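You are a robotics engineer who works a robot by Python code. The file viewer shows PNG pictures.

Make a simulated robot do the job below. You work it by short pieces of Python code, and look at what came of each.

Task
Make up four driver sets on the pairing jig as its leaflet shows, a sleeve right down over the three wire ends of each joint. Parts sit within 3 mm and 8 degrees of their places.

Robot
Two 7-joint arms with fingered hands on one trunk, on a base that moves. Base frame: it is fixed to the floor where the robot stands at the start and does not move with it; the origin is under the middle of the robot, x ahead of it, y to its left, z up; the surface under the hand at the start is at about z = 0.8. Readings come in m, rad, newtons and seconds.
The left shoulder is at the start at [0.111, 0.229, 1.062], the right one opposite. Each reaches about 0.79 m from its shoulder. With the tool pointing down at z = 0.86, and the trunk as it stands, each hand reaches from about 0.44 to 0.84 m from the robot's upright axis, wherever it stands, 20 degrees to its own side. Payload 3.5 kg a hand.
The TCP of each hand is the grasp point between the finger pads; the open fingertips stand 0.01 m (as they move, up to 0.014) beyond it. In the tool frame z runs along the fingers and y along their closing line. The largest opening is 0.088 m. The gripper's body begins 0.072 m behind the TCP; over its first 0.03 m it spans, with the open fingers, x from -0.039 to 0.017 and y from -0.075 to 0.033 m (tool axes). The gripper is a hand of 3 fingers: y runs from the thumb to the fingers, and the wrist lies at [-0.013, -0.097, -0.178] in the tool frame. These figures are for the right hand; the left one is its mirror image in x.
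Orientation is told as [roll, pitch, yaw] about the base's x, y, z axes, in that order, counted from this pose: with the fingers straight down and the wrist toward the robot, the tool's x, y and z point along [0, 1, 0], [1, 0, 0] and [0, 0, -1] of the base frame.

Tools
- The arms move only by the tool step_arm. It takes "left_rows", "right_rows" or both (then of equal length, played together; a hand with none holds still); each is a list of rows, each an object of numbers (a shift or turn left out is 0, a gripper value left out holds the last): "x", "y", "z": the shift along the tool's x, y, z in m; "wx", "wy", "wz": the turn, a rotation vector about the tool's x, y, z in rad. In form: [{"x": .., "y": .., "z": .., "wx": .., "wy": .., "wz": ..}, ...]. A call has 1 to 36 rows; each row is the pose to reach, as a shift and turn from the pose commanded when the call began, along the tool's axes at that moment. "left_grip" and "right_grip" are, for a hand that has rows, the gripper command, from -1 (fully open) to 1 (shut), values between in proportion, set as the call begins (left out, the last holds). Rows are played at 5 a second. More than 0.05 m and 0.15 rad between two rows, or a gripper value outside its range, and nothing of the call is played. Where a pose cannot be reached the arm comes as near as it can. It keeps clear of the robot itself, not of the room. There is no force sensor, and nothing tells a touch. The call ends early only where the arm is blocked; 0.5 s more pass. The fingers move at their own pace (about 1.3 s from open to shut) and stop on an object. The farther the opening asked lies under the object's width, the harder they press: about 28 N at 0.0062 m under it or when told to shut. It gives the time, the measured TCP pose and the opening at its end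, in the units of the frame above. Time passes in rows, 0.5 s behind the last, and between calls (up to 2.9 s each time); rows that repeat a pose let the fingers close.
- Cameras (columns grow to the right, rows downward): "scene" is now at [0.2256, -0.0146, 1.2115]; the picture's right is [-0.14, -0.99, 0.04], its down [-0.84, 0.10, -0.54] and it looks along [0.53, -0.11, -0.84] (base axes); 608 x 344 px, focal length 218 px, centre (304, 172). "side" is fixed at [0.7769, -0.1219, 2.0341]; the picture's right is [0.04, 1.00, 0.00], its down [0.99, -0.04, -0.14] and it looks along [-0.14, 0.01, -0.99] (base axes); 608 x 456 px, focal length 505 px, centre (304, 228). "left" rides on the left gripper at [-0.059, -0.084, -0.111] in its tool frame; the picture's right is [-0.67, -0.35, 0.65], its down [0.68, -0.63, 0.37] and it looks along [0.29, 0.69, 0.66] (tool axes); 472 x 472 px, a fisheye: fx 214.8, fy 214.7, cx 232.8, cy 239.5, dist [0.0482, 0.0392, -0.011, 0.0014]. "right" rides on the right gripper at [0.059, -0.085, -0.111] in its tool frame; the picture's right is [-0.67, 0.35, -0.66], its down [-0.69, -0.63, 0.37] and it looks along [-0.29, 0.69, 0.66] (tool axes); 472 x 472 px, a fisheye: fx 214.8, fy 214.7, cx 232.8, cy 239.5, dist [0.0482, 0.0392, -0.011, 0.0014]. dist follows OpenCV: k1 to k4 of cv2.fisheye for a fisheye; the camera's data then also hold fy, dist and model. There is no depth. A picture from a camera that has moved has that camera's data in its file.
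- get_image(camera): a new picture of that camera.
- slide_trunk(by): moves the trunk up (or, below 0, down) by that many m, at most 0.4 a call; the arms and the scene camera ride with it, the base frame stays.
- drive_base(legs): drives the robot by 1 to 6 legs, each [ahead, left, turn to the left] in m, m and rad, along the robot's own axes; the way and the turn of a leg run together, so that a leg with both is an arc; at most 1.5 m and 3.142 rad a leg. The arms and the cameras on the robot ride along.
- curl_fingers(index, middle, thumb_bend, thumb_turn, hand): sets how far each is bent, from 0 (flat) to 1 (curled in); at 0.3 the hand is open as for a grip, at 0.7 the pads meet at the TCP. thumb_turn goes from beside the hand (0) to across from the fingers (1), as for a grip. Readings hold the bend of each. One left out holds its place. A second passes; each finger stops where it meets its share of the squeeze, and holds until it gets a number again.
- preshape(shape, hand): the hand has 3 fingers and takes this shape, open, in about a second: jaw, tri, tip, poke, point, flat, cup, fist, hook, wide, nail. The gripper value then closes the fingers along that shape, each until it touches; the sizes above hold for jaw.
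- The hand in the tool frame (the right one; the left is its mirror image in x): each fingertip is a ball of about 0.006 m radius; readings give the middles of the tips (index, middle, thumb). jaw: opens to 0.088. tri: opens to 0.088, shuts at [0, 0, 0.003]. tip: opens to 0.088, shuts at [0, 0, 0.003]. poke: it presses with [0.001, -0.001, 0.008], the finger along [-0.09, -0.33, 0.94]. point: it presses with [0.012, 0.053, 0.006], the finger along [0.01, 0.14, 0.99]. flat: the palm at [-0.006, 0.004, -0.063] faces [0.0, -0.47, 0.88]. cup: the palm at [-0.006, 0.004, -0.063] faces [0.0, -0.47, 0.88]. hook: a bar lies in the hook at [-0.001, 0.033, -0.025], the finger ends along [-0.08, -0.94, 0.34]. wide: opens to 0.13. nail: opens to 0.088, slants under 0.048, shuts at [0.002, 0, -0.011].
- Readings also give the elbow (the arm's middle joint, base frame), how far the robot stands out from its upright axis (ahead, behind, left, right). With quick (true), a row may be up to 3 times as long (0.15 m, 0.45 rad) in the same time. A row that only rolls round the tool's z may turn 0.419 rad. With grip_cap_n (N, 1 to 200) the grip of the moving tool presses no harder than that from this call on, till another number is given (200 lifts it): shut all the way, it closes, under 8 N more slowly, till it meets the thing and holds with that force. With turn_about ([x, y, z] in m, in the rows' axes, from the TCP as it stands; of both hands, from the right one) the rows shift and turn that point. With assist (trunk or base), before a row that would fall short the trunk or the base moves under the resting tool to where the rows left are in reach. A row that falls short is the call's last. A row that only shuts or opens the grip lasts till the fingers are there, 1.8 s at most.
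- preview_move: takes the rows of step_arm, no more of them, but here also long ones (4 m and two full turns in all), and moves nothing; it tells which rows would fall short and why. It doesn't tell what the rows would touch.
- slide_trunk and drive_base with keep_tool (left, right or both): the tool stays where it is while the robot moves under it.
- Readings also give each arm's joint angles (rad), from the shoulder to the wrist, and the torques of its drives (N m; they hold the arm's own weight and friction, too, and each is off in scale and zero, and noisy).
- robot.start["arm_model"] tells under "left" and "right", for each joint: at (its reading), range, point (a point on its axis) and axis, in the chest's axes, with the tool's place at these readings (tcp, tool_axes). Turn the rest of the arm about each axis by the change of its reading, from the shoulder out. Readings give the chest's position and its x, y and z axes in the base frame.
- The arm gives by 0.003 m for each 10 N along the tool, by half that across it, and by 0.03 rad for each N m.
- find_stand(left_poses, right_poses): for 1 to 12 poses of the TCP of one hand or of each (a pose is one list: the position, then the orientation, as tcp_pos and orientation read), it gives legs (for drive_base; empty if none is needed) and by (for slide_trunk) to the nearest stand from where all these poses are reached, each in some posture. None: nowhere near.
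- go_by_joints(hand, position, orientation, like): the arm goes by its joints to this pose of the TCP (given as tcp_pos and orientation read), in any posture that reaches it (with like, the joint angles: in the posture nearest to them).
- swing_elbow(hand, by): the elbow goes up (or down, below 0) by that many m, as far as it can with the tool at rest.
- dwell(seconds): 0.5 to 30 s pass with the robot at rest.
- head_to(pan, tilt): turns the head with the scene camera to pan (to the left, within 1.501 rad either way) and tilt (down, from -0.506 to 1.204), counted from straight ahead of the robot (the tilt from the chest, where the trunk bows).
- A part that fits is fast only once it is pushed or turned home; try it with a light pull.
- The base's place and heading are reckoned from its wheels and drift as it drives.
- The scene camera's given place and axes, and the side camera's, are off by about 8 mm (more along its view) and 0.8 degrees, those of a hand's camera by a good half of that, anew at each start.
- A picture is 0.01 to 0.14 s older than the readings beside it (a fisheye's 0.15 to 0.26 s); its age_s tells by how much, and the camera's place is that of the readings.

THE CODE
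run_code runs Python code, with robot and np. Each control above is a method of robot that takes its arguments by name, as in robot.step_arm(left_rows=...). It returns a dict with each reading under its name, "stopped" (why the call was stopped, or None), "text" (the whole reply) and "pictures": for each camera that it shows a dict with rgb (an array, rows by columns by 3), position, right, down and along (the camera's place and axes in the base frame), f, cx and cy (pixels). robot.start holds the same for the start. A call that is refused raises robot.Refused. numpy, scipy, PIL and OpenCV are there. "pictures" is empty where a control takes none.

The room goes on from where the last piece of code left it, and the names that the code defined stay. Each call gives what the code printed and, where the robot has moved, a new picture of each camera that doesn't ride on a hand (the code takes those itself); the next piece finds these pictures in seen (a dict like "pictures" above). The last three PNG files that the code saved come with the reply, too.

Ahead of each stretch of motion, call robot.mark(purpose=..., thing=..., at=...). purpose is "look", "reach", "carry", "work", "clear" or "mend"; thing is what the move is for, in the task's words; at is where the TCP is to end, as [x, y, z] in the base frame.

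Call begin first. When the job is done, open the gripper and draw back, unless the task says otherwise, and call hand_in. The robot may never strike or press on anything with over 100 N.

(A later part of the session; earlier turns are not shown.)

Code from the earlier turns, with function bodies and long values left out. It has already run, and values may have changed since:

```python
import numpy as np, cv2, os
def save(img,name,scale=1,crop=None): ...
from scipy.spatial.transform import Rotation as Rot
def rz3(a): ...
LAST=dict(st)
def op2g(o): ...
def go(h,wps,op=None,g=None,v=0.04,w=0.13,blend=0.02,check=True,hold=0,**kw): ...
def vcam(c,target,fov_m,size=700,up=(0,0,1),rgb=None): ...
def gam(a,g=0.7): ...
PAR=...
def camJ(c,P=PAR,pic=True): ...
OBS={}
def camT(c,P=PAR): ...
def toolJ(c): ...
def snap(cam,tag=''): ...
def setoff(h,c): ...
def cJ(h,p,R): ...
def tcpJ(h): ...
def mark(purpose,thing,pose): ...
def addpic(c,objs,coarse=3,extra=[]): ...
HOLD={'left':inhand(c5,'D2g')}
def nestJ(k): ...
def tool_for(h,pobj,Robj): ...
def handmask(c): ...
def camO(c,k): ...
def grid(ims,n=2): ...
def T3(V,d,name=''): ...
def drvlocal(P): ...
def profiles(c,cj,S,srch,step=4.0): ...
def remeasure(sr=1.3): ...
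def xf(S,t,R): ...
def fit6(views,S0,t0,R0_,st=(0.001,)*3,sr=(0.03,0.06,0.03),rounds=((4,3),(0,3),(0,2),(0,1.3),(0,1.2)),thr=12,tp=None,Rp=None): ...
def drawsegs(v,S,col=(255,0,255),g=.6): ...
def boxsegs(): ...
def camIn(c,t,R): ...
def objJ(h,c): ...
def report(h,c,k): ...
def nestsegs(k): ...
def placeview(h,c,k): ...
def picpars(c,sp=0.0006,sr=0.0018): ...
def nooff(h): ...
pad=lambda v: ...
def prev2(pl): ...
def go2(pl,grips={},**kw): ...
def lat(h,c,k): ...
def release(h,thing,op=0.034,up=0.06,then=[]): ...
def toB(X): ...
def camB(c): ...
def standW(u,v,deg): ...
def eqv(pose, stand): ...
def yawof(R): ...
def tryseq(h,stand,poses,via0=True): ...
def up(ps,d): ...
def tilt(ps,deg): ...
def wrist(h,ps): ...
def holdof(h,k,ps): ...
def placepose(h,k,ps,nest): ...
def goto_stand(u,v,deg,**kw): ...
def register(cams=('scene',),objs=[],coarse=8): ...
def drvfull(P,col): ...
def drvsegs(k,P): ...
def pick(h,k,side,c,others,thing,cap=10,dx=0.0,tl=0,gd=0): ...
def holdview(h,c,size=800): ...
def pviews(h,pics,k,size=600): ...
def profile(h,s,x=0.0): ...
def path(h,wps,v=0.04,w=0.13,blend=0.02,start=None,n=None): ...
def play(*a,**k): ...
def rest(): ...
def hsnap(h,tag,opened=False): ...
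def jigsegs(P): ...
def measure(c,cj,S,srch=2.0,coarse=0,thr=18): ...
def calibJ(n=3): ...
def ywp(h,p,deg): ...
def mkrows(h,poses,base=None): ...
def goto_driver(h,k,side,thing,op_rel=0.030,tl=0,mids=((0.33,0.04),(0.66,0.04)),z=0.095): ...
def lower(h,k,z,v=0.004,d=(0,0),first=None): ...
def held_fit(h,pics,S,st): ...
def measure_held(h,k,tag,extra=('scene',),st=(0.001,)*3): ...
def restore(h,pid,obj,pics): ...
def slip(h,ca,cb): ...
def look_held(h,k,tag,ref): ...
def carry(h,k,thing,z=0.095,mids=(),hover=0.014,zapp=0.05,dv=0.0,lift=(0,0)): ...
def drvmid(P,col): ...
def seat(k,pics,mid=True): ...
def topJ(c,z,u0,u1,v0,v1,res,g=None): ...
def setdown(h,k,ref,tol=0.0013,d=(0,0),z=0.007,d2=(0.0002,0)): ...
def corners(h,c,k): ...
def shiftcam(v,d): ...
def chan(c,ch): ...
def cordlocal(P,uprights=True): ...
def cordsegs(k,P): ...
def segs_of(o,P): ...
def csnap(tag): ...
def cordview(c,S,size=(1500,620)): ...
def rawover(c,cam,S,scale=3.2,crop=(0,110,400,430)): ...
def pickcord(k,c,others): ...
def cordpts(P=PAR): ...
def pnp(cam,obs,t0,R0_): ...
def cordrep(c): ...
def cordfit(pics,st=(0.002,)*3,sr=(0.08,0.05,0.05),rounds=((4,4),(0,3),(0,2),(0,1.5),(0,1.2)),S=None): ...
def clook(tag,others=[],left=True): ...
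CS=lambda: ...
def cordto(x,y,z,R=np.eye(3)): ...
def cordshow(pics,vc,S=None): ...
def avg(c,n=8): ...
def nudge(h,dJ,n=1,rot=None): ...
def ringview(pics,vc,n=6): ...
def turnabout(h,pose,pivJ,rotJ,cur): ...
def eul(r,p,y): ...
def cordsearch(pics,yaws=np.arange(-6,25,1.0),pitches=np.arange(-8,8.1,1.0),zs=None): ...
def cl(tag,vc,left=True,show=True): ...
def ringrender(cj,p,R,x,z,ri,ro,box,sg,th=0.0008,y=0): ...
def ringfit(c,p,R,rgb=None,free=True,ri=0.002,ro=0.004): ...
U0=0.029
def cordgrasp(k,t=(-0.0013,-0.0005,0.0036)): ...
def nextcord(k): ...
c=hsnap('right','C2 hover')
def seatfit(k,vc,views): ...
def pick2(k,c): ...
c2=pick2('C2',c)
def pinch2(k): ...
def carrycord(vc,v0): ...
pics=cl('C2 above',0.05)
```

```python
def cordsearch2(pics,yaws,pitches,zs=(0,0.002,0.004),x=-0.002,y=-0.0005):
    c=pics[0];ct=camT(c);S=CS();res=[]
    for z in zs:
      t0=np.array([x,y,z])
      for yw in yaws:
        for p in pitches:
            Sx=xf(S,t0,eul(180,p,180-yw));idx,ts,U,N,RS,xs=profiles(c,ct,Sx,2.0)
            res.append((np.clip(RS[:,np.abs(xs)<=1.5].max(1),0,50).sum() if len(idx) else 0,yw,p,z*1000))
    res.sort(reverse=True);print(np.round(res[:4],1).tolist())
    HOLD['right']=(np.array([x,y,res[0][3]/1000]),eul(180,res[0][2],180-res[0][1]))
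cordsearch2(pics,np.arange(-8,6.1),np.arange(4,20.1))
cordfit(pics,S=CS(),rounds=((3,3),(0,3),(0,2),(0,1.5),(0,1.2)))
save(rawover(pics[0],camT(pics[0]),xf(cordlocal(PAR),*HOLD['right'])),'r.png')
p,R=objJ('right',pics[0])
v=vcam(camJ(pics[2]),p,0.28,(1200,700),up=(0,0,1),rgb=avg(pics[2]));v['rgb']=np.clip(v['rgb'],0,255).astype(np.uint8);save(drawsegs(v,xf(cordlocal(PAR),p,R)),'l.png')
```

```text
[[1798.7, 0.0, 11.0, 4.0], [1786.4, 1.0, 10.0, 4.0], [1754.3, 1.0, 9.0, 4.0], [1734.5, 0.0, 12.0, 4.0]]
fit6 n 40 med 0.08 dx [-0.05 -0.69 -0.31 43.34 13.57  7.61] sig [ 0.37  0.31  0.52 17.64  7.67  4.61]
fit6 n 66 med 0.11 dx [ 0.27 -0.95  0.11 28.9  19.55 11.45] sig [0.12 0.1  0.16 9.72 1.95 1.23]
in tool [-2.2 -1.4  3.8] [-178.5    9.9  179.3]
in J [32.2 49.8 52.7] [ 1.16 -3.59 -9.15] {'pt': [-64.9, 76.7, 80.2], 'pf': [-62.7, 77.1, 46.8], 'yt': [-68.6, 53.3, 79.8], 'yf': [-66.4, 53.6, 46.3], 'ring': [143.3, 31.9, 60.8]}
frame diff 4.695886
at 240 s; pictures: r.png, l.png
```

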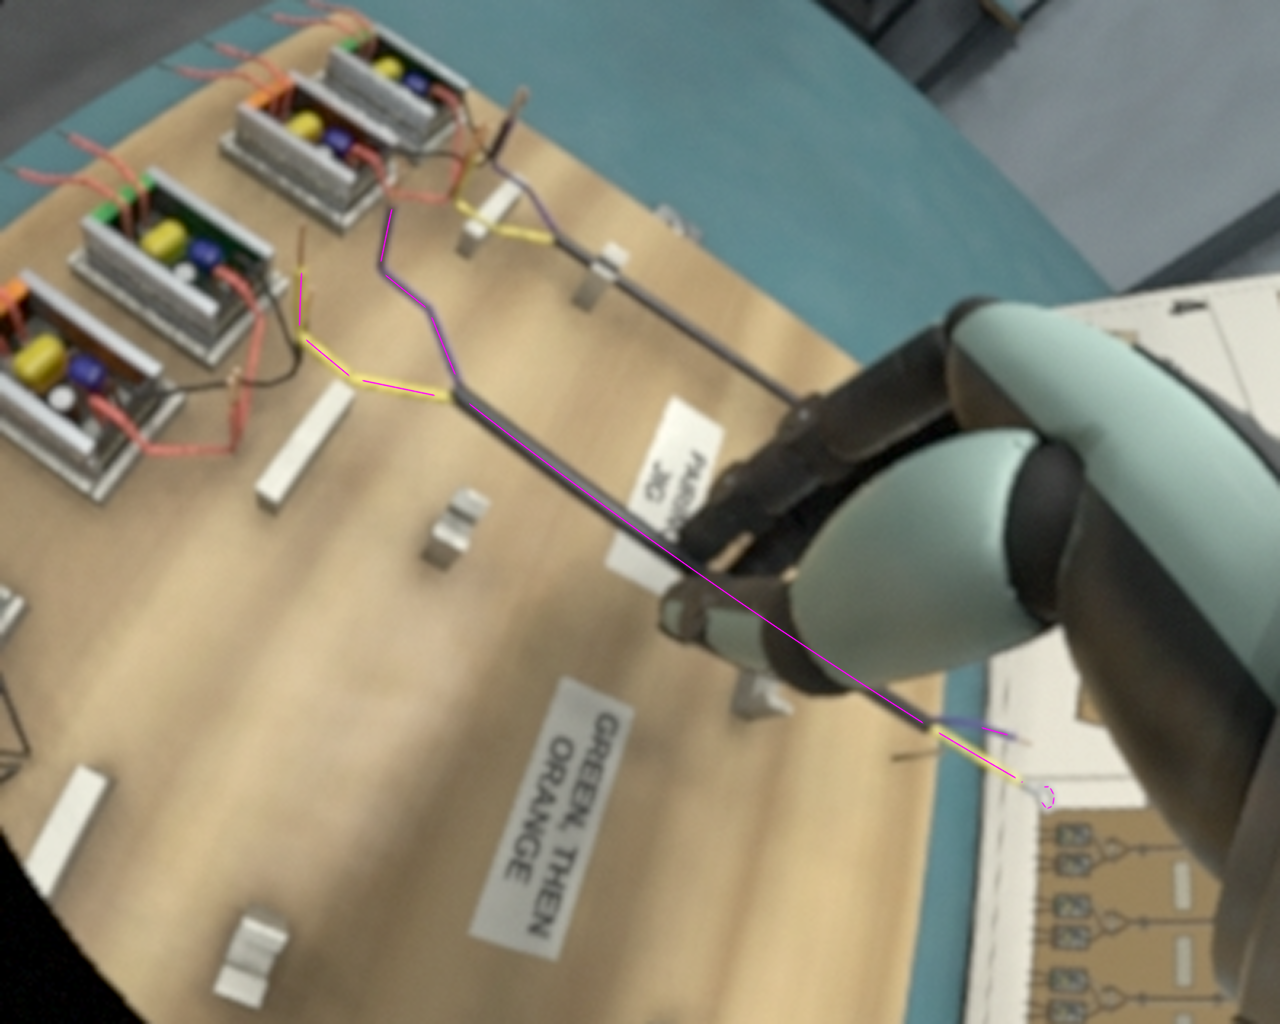

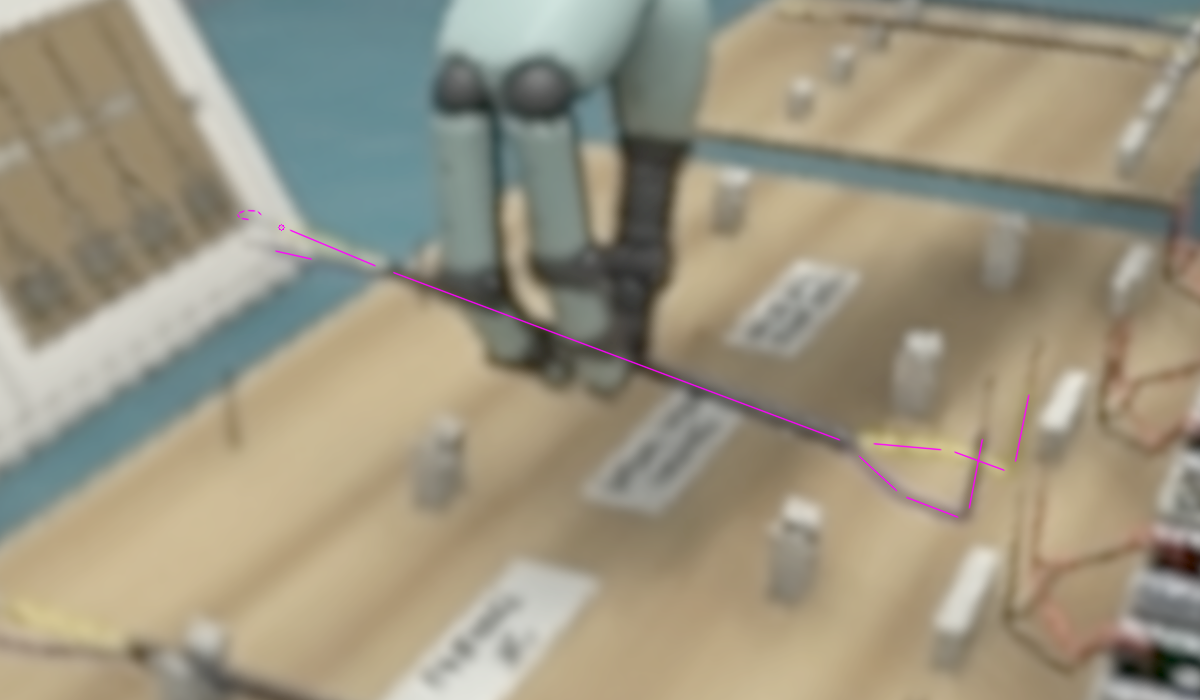

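```python
def cl(tag,vc,left=True,show=True,wide=False):
    pics=clook(tag,left=left);print(LAST['right_fingertips'],LAST['right_opening'],toolJ(pics[0])[0])
    t=HOLD['right'][0];e=Rot.from_matrix(HOLD['right'][1]).as_euler('xyz',degrees=True);y0=(180-e[2]+180)%360-180
    if wide: cordsearch2(pics,np.arange(-6,21.1),np.arange(-2,16.1),zs=(-0.001,0.002,0.0045),x=t[0],y=-0.0008)
    else: cordsearch2(pics,y0+np.arange(-4,4.1),e[1]+np.arange(-4,4.1),zs=(t[2]-0.002,t[2]),x=t[0],y=t[1])
    cordfit(pics,S=CS(),rounds=((3,3),(0,3),(0,2),(0,1.5),(0,1.2)))
    if show:
        if left: ringview(pics,vc)
        save(rawover(pics[0],camT(pics[0]),xf(cordlocal(PAR),*HOLD['right'])),'r.png')
    return pics
go('right',[cordto(0.0325,0.05,0.052,eul(0,0,-1)),cordto(0.032,0.05,0.04),cordto(0.0305,0.05,0.030)],v=0.01,w=0.06,blend=0.004)
pics=cl('C2 low',0.05)
```

```text
right t 241.9 tcp [ 0.6139 -0.1214  0.8437] ori [0.174 0.033 1.774] err mm [ 0.5 -2.2 -0.2] rot mrad [-1.  1. -5.] open 0.0003
195 C2 low {'jig': (161, 0.08)} [-0.45 -0.48  0.36  1.32 -0.95  0.76]
196 C2 low {'jig': (203, 0.07)} [-0.27  0.06  0.14 -0.14  0.05  0.3 ]
197 C2 low {'jig': (171, 0.09)} [ 0.14 -0.63  0.11 -0.13  1.51  0.17]
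offset mm [-0.8  2.4 -0.4] mrad [-1.  -0.6  4.2]
[[0.0055, 0.0058, 0.004], [-0.0089, 0.0058, 0.0052], [0.0002, -0.009, 0.0024]] 0.0003 [0.0293 0.0503 0.0341]
[[1744.8, 0.7, 9.9, 3.8], [1722.6, 0.7, 10.9, 3.8], [1713.7, 0.7, 9.9, 1.8], [1702.6, 1.7, 8.9, 1.8]]
fit6 n 42 med 0.1 dx [-0.23  0.11 -0.18 41.26 -7.58 -2.16] sig [ 0.36  0.32  0.54 17.93  7.57  4.42]
fit6 n 65 med 0.11 dx [-0.08 -0.05  0.06 34.12 -4.66 -0.49] sig [ 0.12  0.1   0.15 10.08  1.78  1.2 ]
in tool [-2.2 -1.5  3.8] [-178.    10.2  179.4]
in J [30.7 48.6 30. ] [ 0.29 -0.24 -0.13] {'pt': [-67.6, 60.5, 63.2], 'pf': [-67.4, 60.7, 29.7], 'yt': [-67.6, 36.8, 63.0], 'yf': [-67.5, 37.0, 29.5], 'ring': [143.5, 48.4, 31.5]}
frame diff 2.1380382
frame diff 5.46076
at 242 s; pictures: scene, side, d.png, r.png
```

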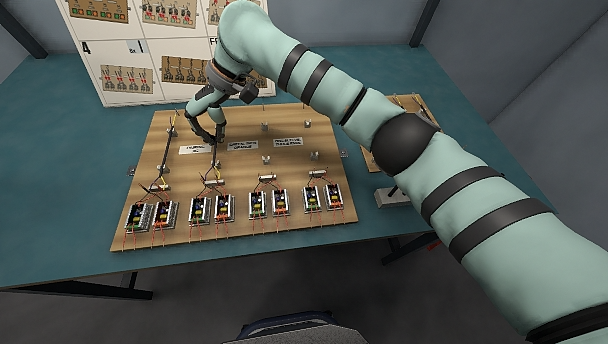

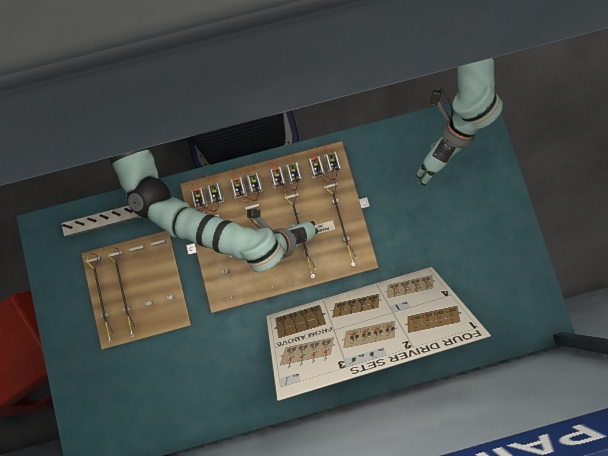

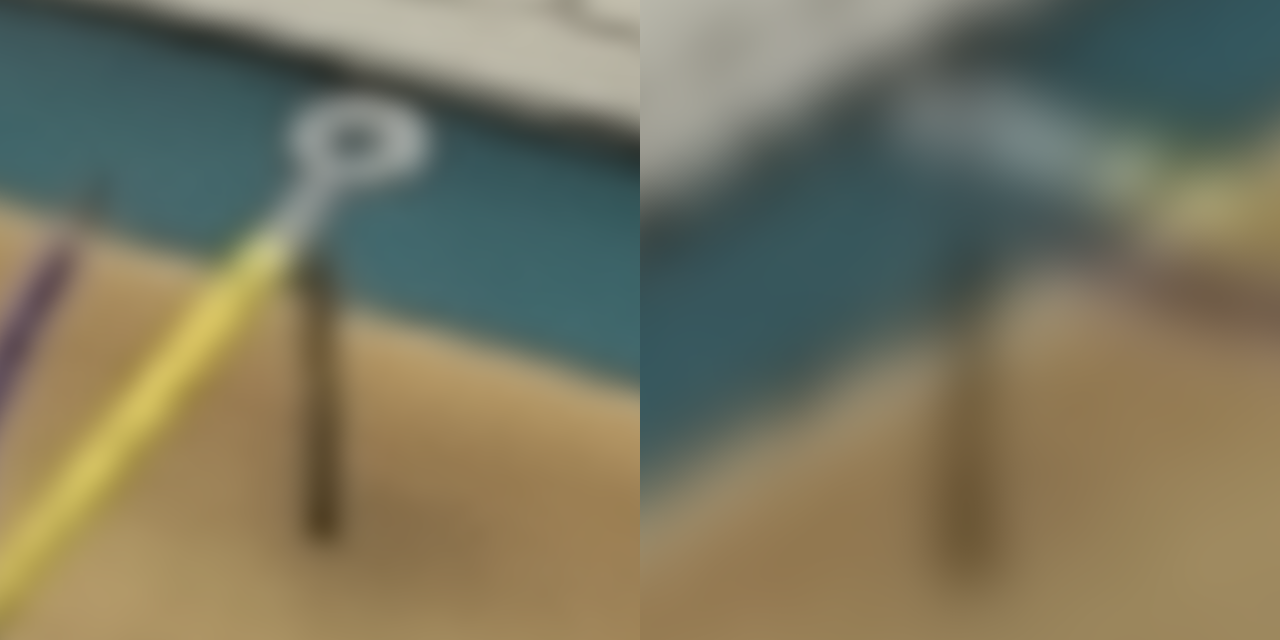

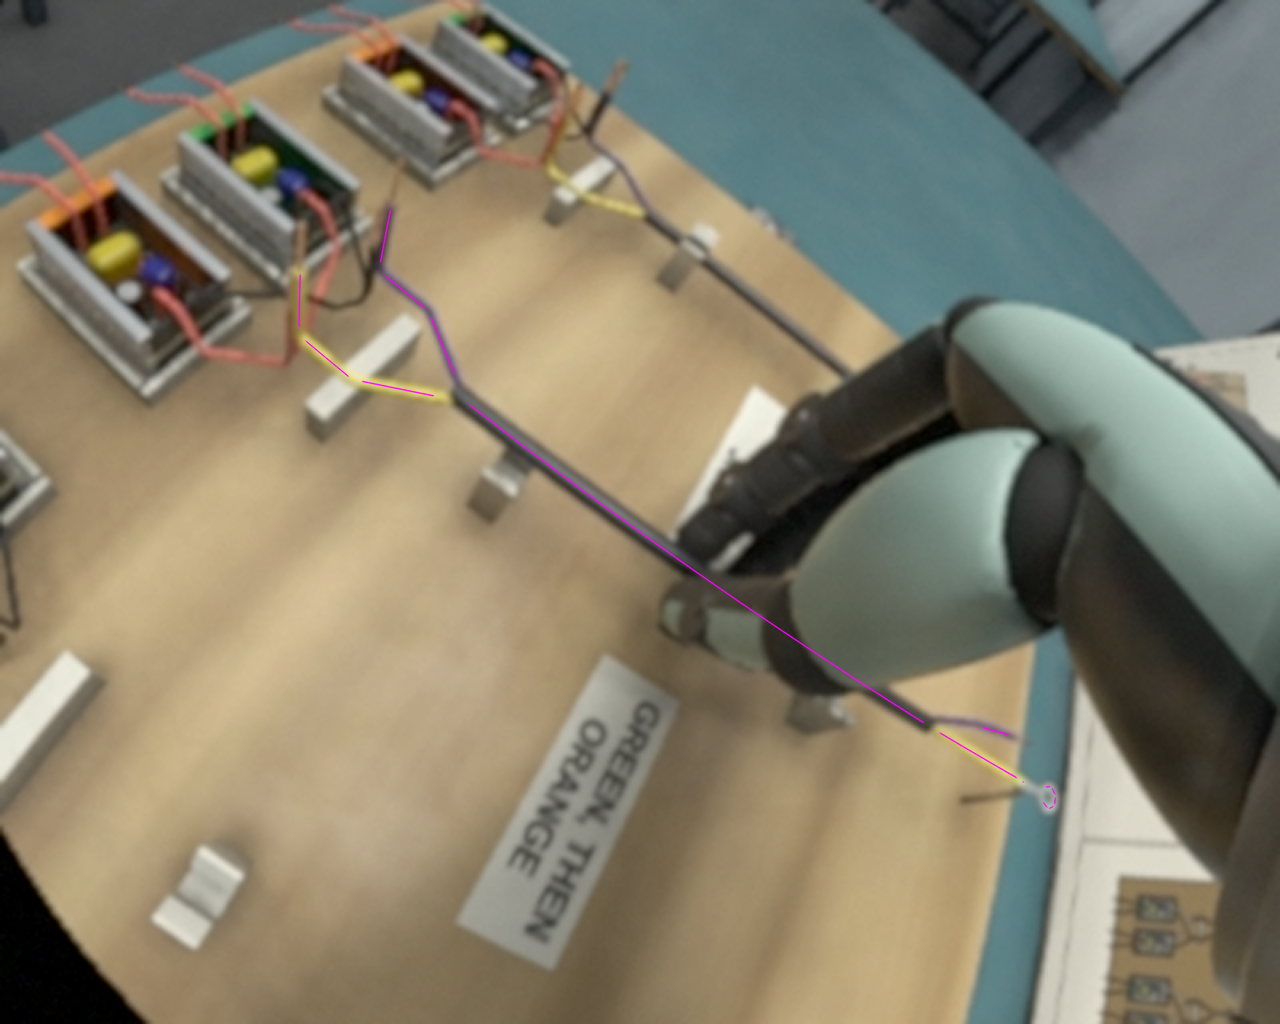

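```python
go('right',[cordto(U0,0.05,0.0252)],v=0.003,w=0.02)
pics=cl('C2 near pin',0.05)
```

```text
right t 243.4 tcp [ 0.6127 -0.1199  0.8398] ori [0.176 0.041 1.784] err mm [ 1.3 -1.7  0.8] rot mrad [-3. -1.  3.] open 0.0003
198 C2 near pin {'jig': (148, 0.1)} [-0.59 -0.31  0.15  0.6  -0.2  -0.68]
199 C2 near pin {'jig': (194, 0.06)} [-0.26  0.1   0.12 -0.12 -0.04  0.29]
200 C2 near pin {'jig': (168, 0.07)} [ 0.18 -0.53  0.05 -0.24  1.73  0.26]
offset mm [-1.3  1.7 -1.5] mrad [ 0.9  1.5 -0.8]
[[0.0055, 0.0058, 0.004], [-0.0089, 0.0058, 0.0052], [0.0002, -0.009, 0.0024]] 0.0003 [0.0281 0.0522 0.0303]
[[1688.4, 0.6, 10.2, 3.8], [1674.2, 0.6, 9.2, 3.8], [1669.3, 1.6, 9.2, 1.8], [1659.6, 1.6, 9.2, 3.8]]
fit6 n 41 med 0.09 dx [-0.25  0.27 -0.41 44.65 -7.52 -3.52] sig [ 0.38  0.33  0.55 18.85  7.85  4.55]
fit6 n 64 med 0.11 dx [-0.   -0.03  0.07 29.52 -2.22 -0.52] sig [ 0.13  0.1   0.15 10.35  1.78  1.2 ]
in tool [-2.1 -1.5  3.7] [-178.3   10.3  179.4]
in J [29.6 50.5 26.3] [-0.4  -0.22  0.26] {'pt': [-68.8, 62.2, 59.3], 'pf': [-68.7, 62.0, 25.8], 'yt': [-68.7, 38.4, 59.5], 'yf': [-68.5, 38.2, 26.0], 'ring': [142.4, 51.0, 27.8]}
frame diff 5.710184
frame diff 0.8331538
at 244 s; pictures: scene, side, d.png, r.png
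```

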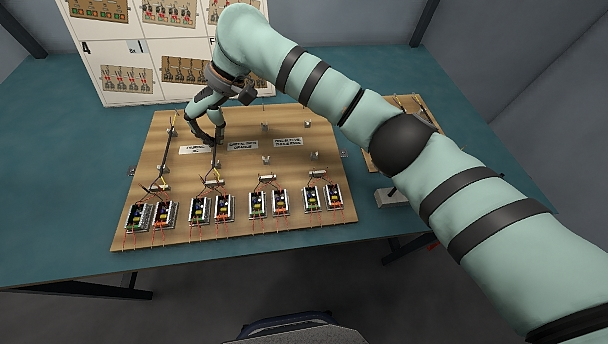

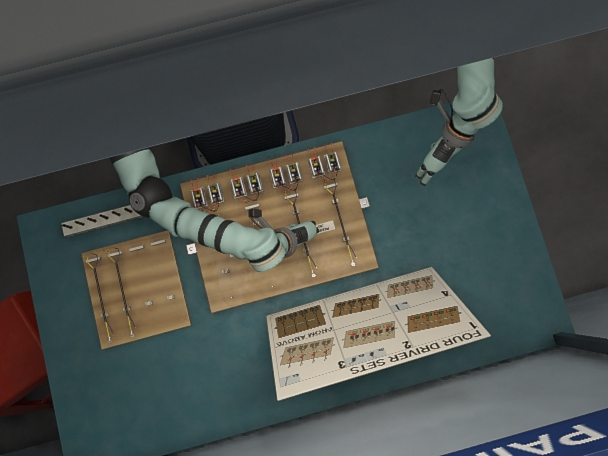

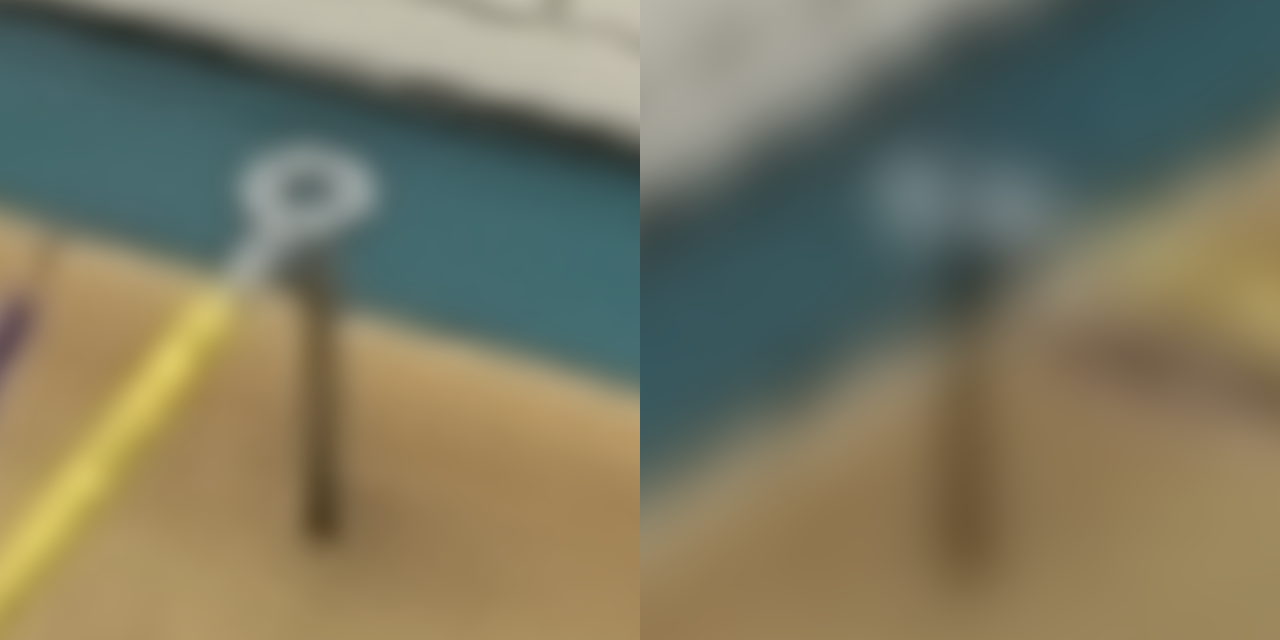

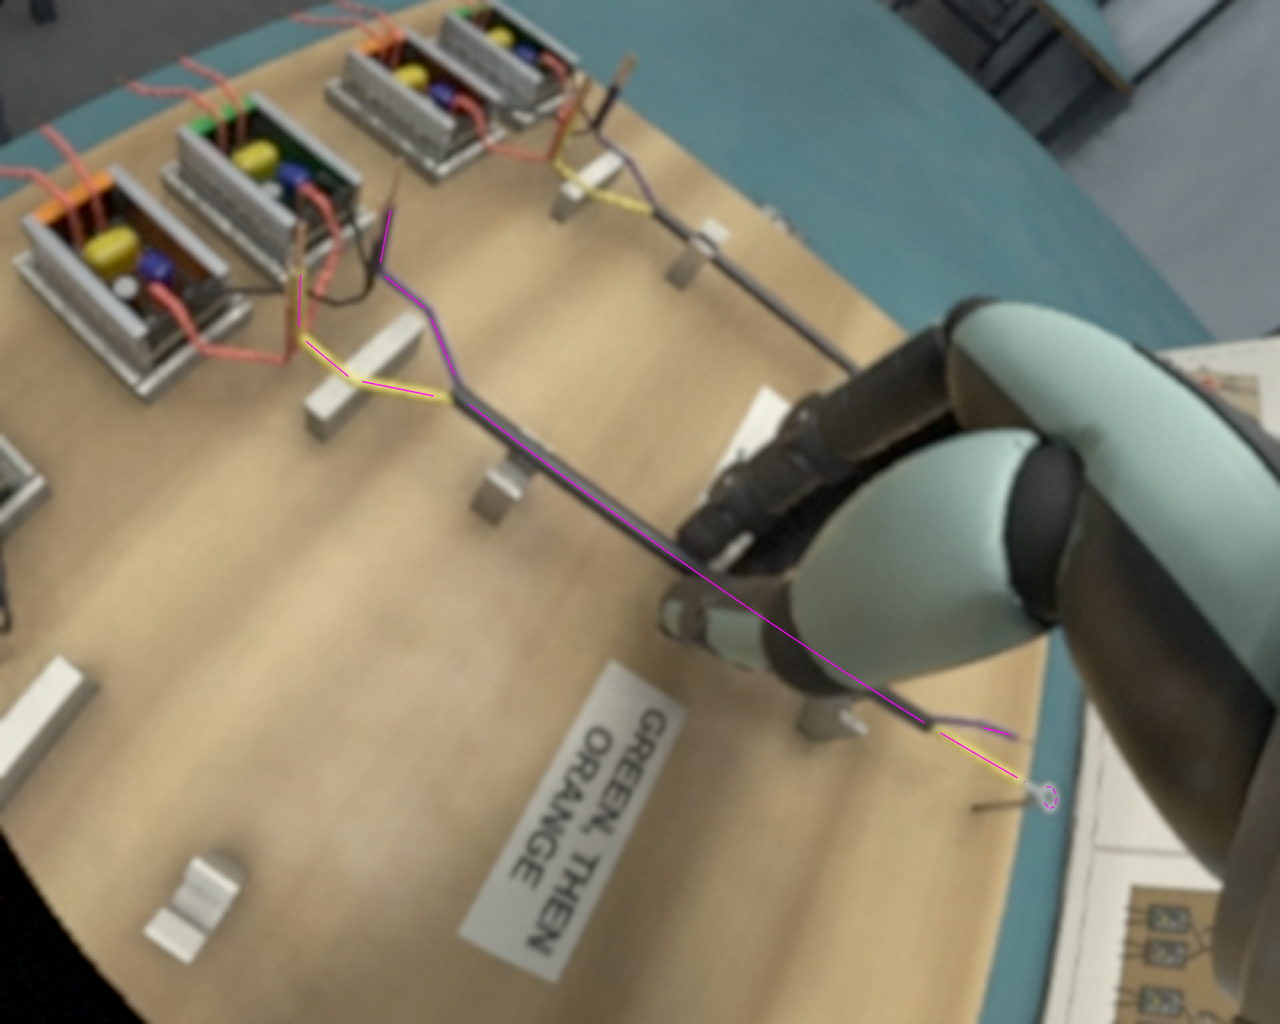

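```python
go('right',[cordto(U0,0.0501,0.0243,eul(0,0,0.03))],v=0.002,w=0.02)
pics=cl('C2 near pin 2',0.05)
```

```text
right t 244.8 tcp [ 0.6128 -0.1214  0.8388] ori [0.175 0.033 1.782] err mm [ 1.8 -2.6  1.7] rot mrad [-1. -6.  5.] open 0.0003
201 C2 near pin 2 {'jig': (151, 0.08)} [-0.63  0.19  0.14  0.91 -0.66 -0.45]
202 C2 near pin 2 {'jig': (195, 0.07)} [-0.26  0.09  0.16 -0.23  0.06  0.35]
203 C2 near pin 2 {'jig': (168, 0.08)} [ 0.2  -0.63  0.16 -0.26  1.65  0.1 ]
offset mm [-1.3  2.1 -1.7] mrad [-0.7  5.4 -4.6]
[[0.0055, 0.0058, 0.004], [-0.0089, 0.0058, 0.0052], [0.0002, -0.009, 0.0024]] 0.0003 [0.0275 0.0513 0.0285]
[[1705.6, 0.6, 10.3, 3.7], [1691.8, 0.6, 9.3, 3.7], [1686.9, 1.6, 9.3, 3.7], [1668.3, 1.6, 9.3, 1.7]]
fit6 n 42 med 0.1 dx [-0.2   0.25 -0.39 44.86 -4.79 -2.16] sig [ 0.37  0.32  0.54 18.05  7.64  4.45]
fit6 n 67 med 0.12 dx [ 0.01  0.01 -0.01 32.2  -0.21  0.51] sig [ 0.13  0.1   0.15 10.21  1.8   1.22]
in tool [-2.2 -1.5  3.7] [-178.2   10.3  179.4]
in J [29.  49.7 24.5] [ 0.19 -0.25  0.28] {'pt': [-69.4, 61.0, 57.7], 'pf': [-69.3, 61.1, 24.2], 'yt': [-69.3, 37.2, 57.6], 'yf': [-69.2, 37.3, 24.1], 'ring': [141.8, 50.2, 26.1]}
frame diff 2.2237175
frame diff 11.080074
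at 245 s; pictures: scene, side, d.png, r.png
```

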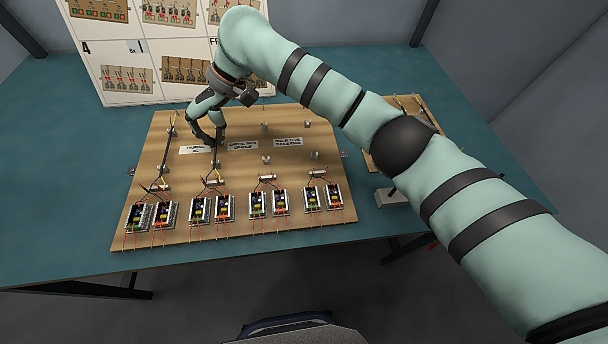

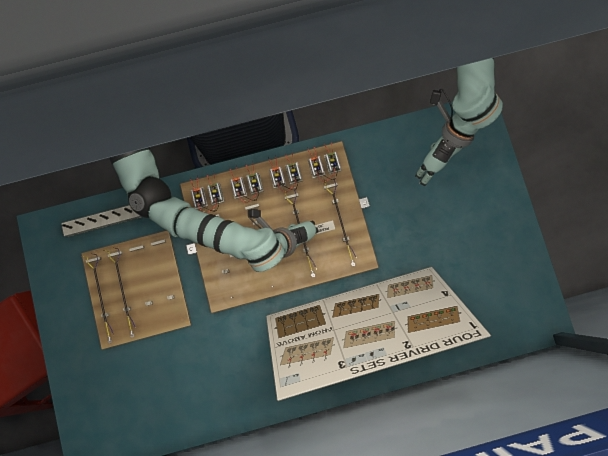

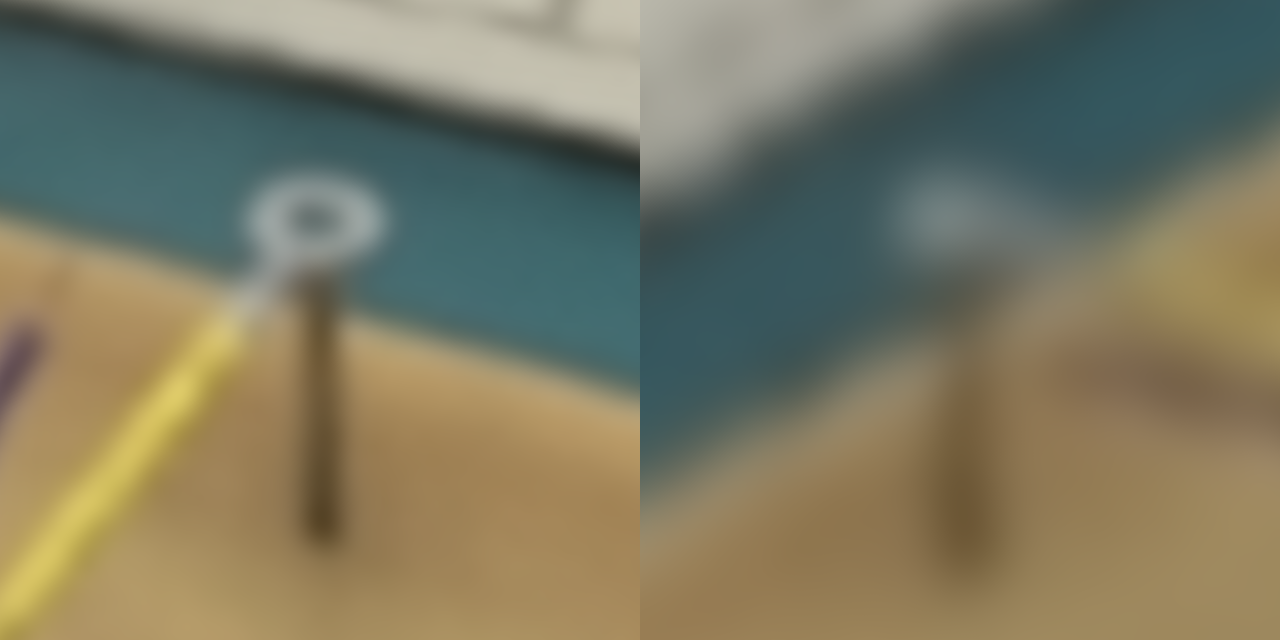

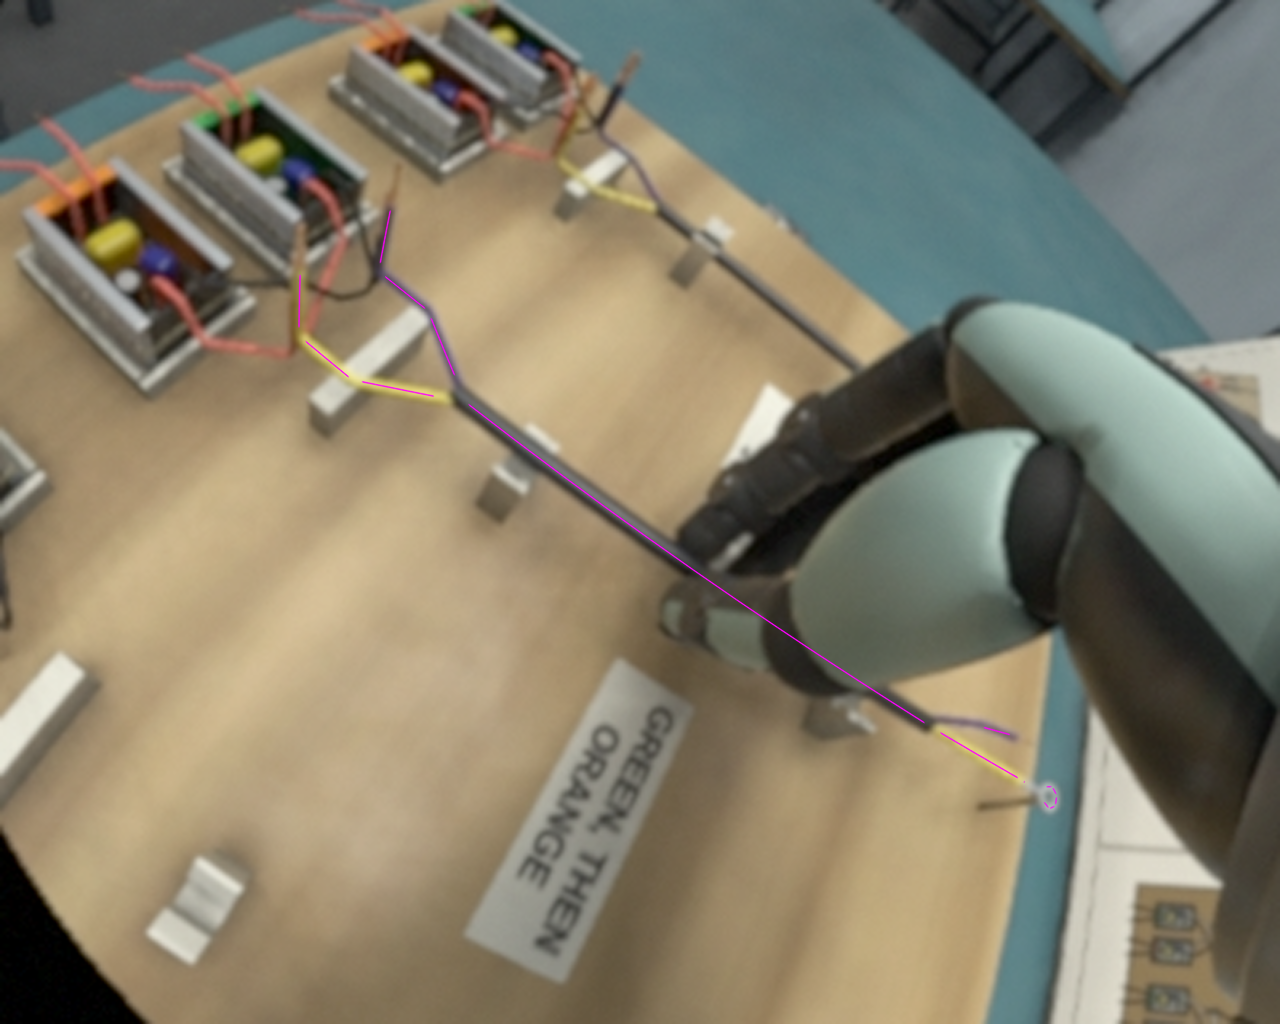

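```python
play({'right':[nudge('right',[0,0,-0.0015]),nudge('right',[0,0,-0.003]),nudge('right',[0.0001,0.0001,-0.0048])]})
pics=cl('C2 down',0.05)
```

```text
right t 246.3 tcp [ 0.6127 -0.1208  0.8331] ori [0.177 0.033 1.782] err mm [ 1.7 -2.1  0.8] rot mrad [-2. -4.  5.] open 0.0003
204 C2 down {'jig': (144, 0.07)} [-0.75  0.15 -0.45  0.01 -1.24 -0.62]
205 C2 down {'jig': (187, 0.06)} [-0.27  0.05  0.14 -0.15 -0.03  0.33]
206 C2 down {'jig': (167, 0.08)} [ 0.19 -0.62  0.12 -0.21  1.63  0.18]
offset mm [-0.6  2.2 -1.2] mrad [-0.4  4.7 -4.5]
[[0.0046, 0.0061, 0.0027], [-0.0089, 0.0058, 0.0052], [0.0002, -0.009, 0.0024]] 0.0003 [0.027  0.0515 0.0232]
[[1669.1, 0.6, 10.3, 3.7], [1661.1, 1.6, 7.3, 3.7], [1656.2, 0.6, 9.3, 3.7], [1641.2, 1.6, 8.3, 3.7]]
fit6 n 40 med 0.07 dx [-0.3   0.19 -0.36 51.6   0.3  -3.9 ] sig [ 0.37  0.33  0.55 18.28  7.84  4.55]
fit6 n 63 med 0.14 dx [-0.05 -0.08  0.1  35.66  6.08 -0.42] sig [ 0.13  0.11  0.16 10.3   1.98  1.29]
in tool [-2.1 -1.6  3.7] [-178.     9.9  179.4]
in J [28.4 49.8 19.3] [0.39 0.15 0.25] {'pt': [-69.8, 61.0, 53.1], 'pf': [-69.9, 61.2, 19.6], 'yt': [-69.7, 37.3, 53.0], 'yf': [-69.8, 37.5, 19.5], 'ring': [141.2, 50.3, 20.1]}
frame diff 9.692797
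frame diff 3.1729028
at 247 s; pictures: scene, side, d.png, r.png
```

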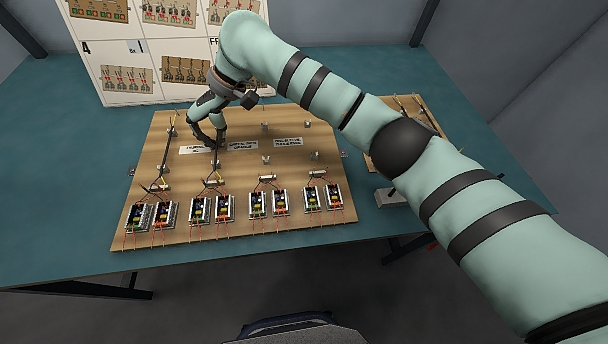

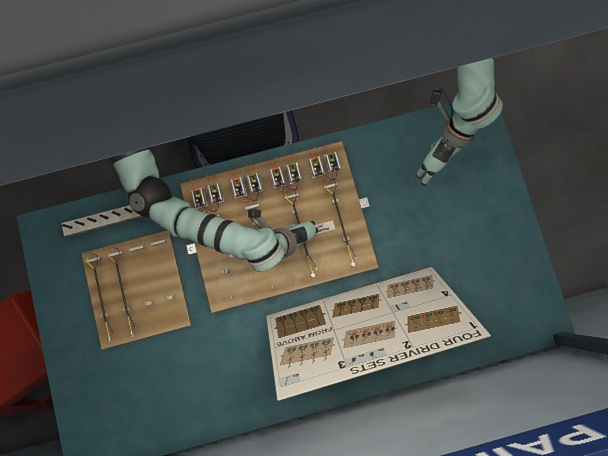

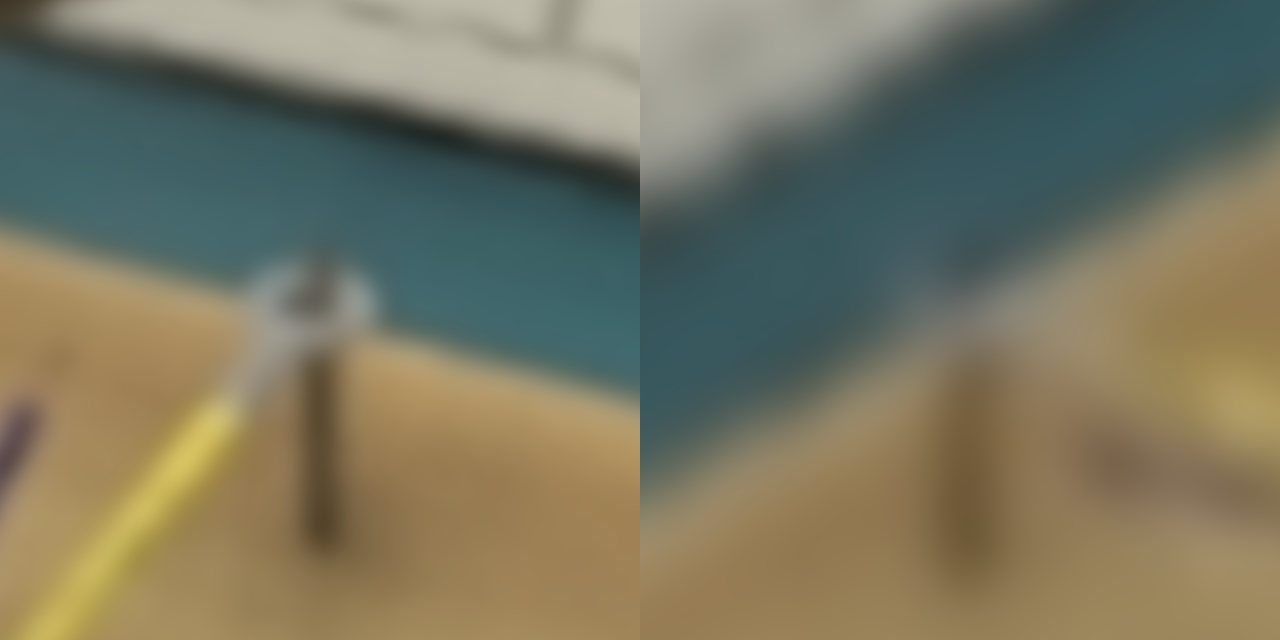

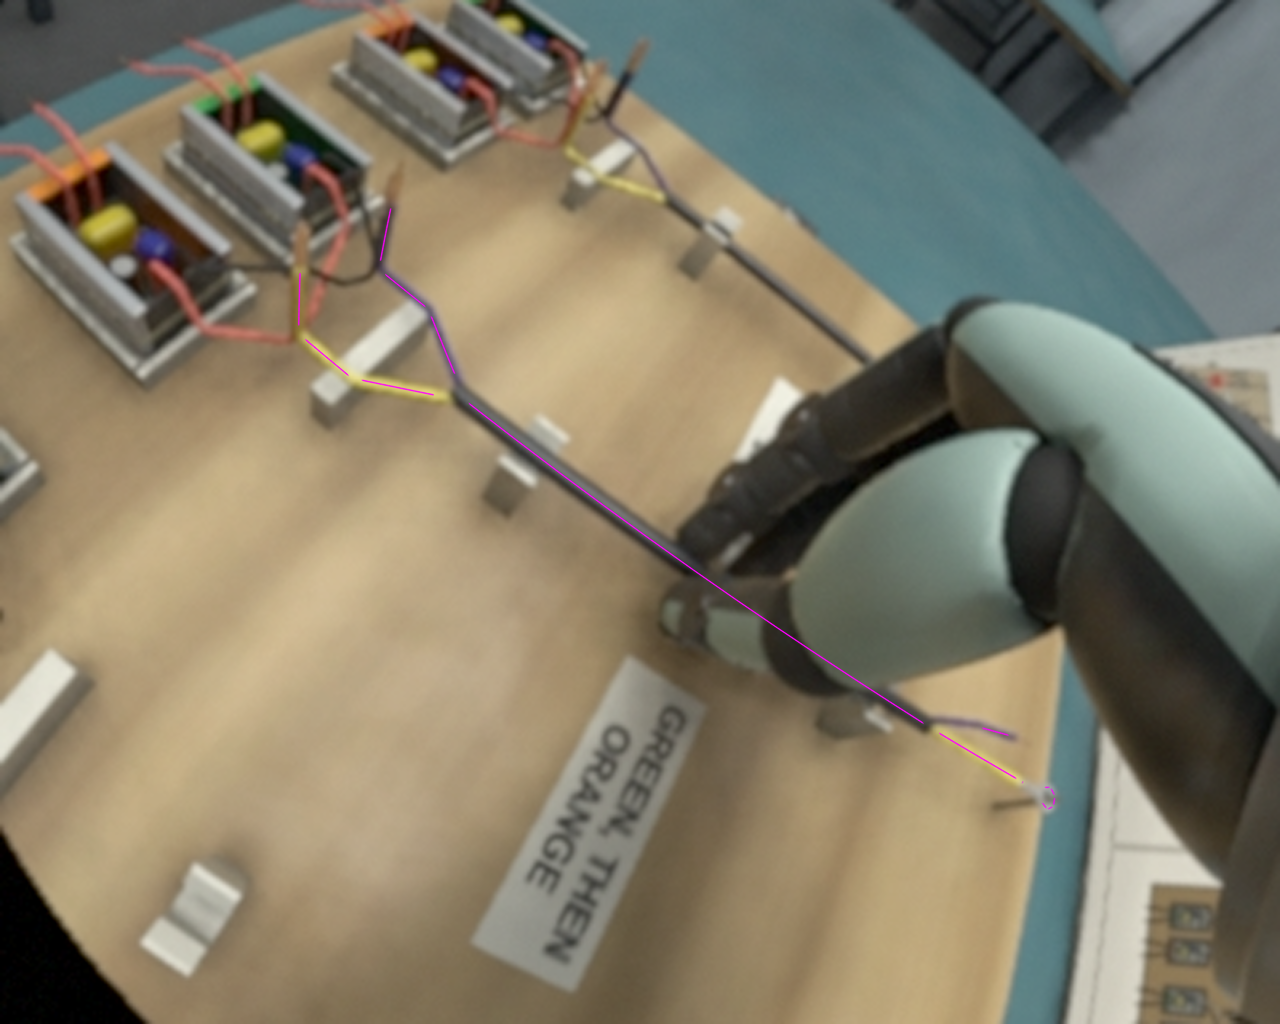

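```python
def seatcord(vc,tag):
    go('right',[cordto(0.0288,vc,0.0139,eul(0.1,0.0,0.03))],v=0.003,w=0.02)
    pics=cl(tag,vc,show=False);p,R=objJ('right',pics[0]);cordshow(pics,vc)
    return p[2]<0.0153 and abs(R[2,0])<0.012
ok=seatcord(0.05,'C2 seated');print(ok)
RH=eul(180,7,180-7)
if ok:
    nextcord('C3')
    c=hsnap('right','C3 hover');addpic(c,['jig'],3);setoff('right',c)
    s=snap('scene','C3 hover');addpic(s,['jig'],2);l=hsnap('left','C3 hover');addpic(l,['jig'],2)
    seatfit(1,0.15,[s,l]);seatfit(2,0.05,[s,l])
    v=vcam(camJ(l),[0.03,0.08,0.01],0.36,(1200,800),up=(0,0,1),rgb=avg(l));v['rgb']=np.clip(v['rgb'],0,255).astype(np.uint8);save(gam(v['rgb'],.7),'l.png')
```

```text
right t 247.9 tcp [ 0.614  -0.1209  0.8276] ori [0.176 0.033 1.773] err mm [ 2.6 -2.6  0.8] rot mrad [ 3. -1. -0.] open 0.0003
207 C2 seated {'jig': (146, 0.09)} [-0.75  0.13  0.33  0.07 -0.55 -0.2 ]
208 C2 seated {'jig': (187, 0.07)} [-0.26  0.03  0.17 -0.06  0.    0.27]
209 C2 seated {'jig': (167, 0.09)} [ 0.23 -0.58  0.11 -0.22  1.69  0.18]
offset mm [-1.4  2.4 -1.1] mrad [-4.   0.8  0.3]
[[0.0054, 0.0057, 0.0042], [-0.0089, 0.0058, 0.0052], [0.0002, -0.009, 0.0024]] 0.0003 [0.0281 0.0514 0.0177]
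[[1692.1, 1.6, 7.9, 1.7], [1690.3, 0.6, 8.9, 3.7], [1663.7, 1.6, 6.9, 3.7], [1661.4, 1.6, 8.9, 3.7]]
fit6 n 40 med 0.12 dx [ -0.62   0.2   -1.63  22.52 -35.12 -17.26] sig [ 0.38  0.35  0.59 19.34  8.8   4.88]
fit6 n 59 med 0.13 dx [ -0.61   0.15  -1.55  18.09 -35.23 -17.33] sig [ 0.13  0.12  0.18 10.3   2.28  1.4 ]
in tool [-1.7 -1.5  3.3] [-178.8   10.   179.4]
in J [29.1 49.8 14.2] [-0.51  0.17 -0.27] {'pt': [-68.9, 62.4, 47.9], 'pf': [-69.0, 62.1, 14.4], 'yt': [-69.0, 38.7, 48.1], 'yf': [-69.1, 38.4, 14.6], 'ring': [141.9, 49.3, 14.9]}
True
right t 249.9 tcp [ 0.6142 -0.1208  0.8274] ori [0.176 0.033 1.773] err mm [ 2.8 -2.5  0.6] rot mrad [ 3. -1. -0.] open 0.0242
right t 253.6 tcp [ 0.7345 -0.5585  0.8501] ori [0.122 0.02  1.67 ] err mm [ 0.8 -3.6 -1.2] rot mrad [-1. -1.  3.] open 0.0243
210 C3 hover {'jig': (132, 0.13)} [-0.11  0.06  0.7   0.55  0.45  0.04]
offset mm [-0.4  2.4 -0.5] mrad [ 0.3  0.1 -4.1]
211 C3 hover {'jig': (218, 0.08)} [-0.18  0.12  0.2  -0.28  0.13  0.54]
212 C3 hover {'jig': (186, 0.09)} [-0.2  -0.7   0.26 -0.33  1.69  0.71]
fit6 n 25 med 0.13 dx [ 0.11 -0.01 -0.1  -6.77  1.21 -0.89] sig [ 0.43  0.21  0.27 23.    2.97  2.4 ]
1 [ 29.1 150.4  14.5] [-1.3   0.02 -0.11]
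fit6 n 25 med 0.12 dx [ 0.55 -0.2   0.18 -8.59 -1.54 -4.06] sig [ 0.48  0.25  0.31 24.1   3.53  2.88]
2 [29.3 49.8 14.4] [-0.49 -0.09 -0.23]
frame diff 11.247067
at 254 s; pictures: scene, side, c.png, l.png
```

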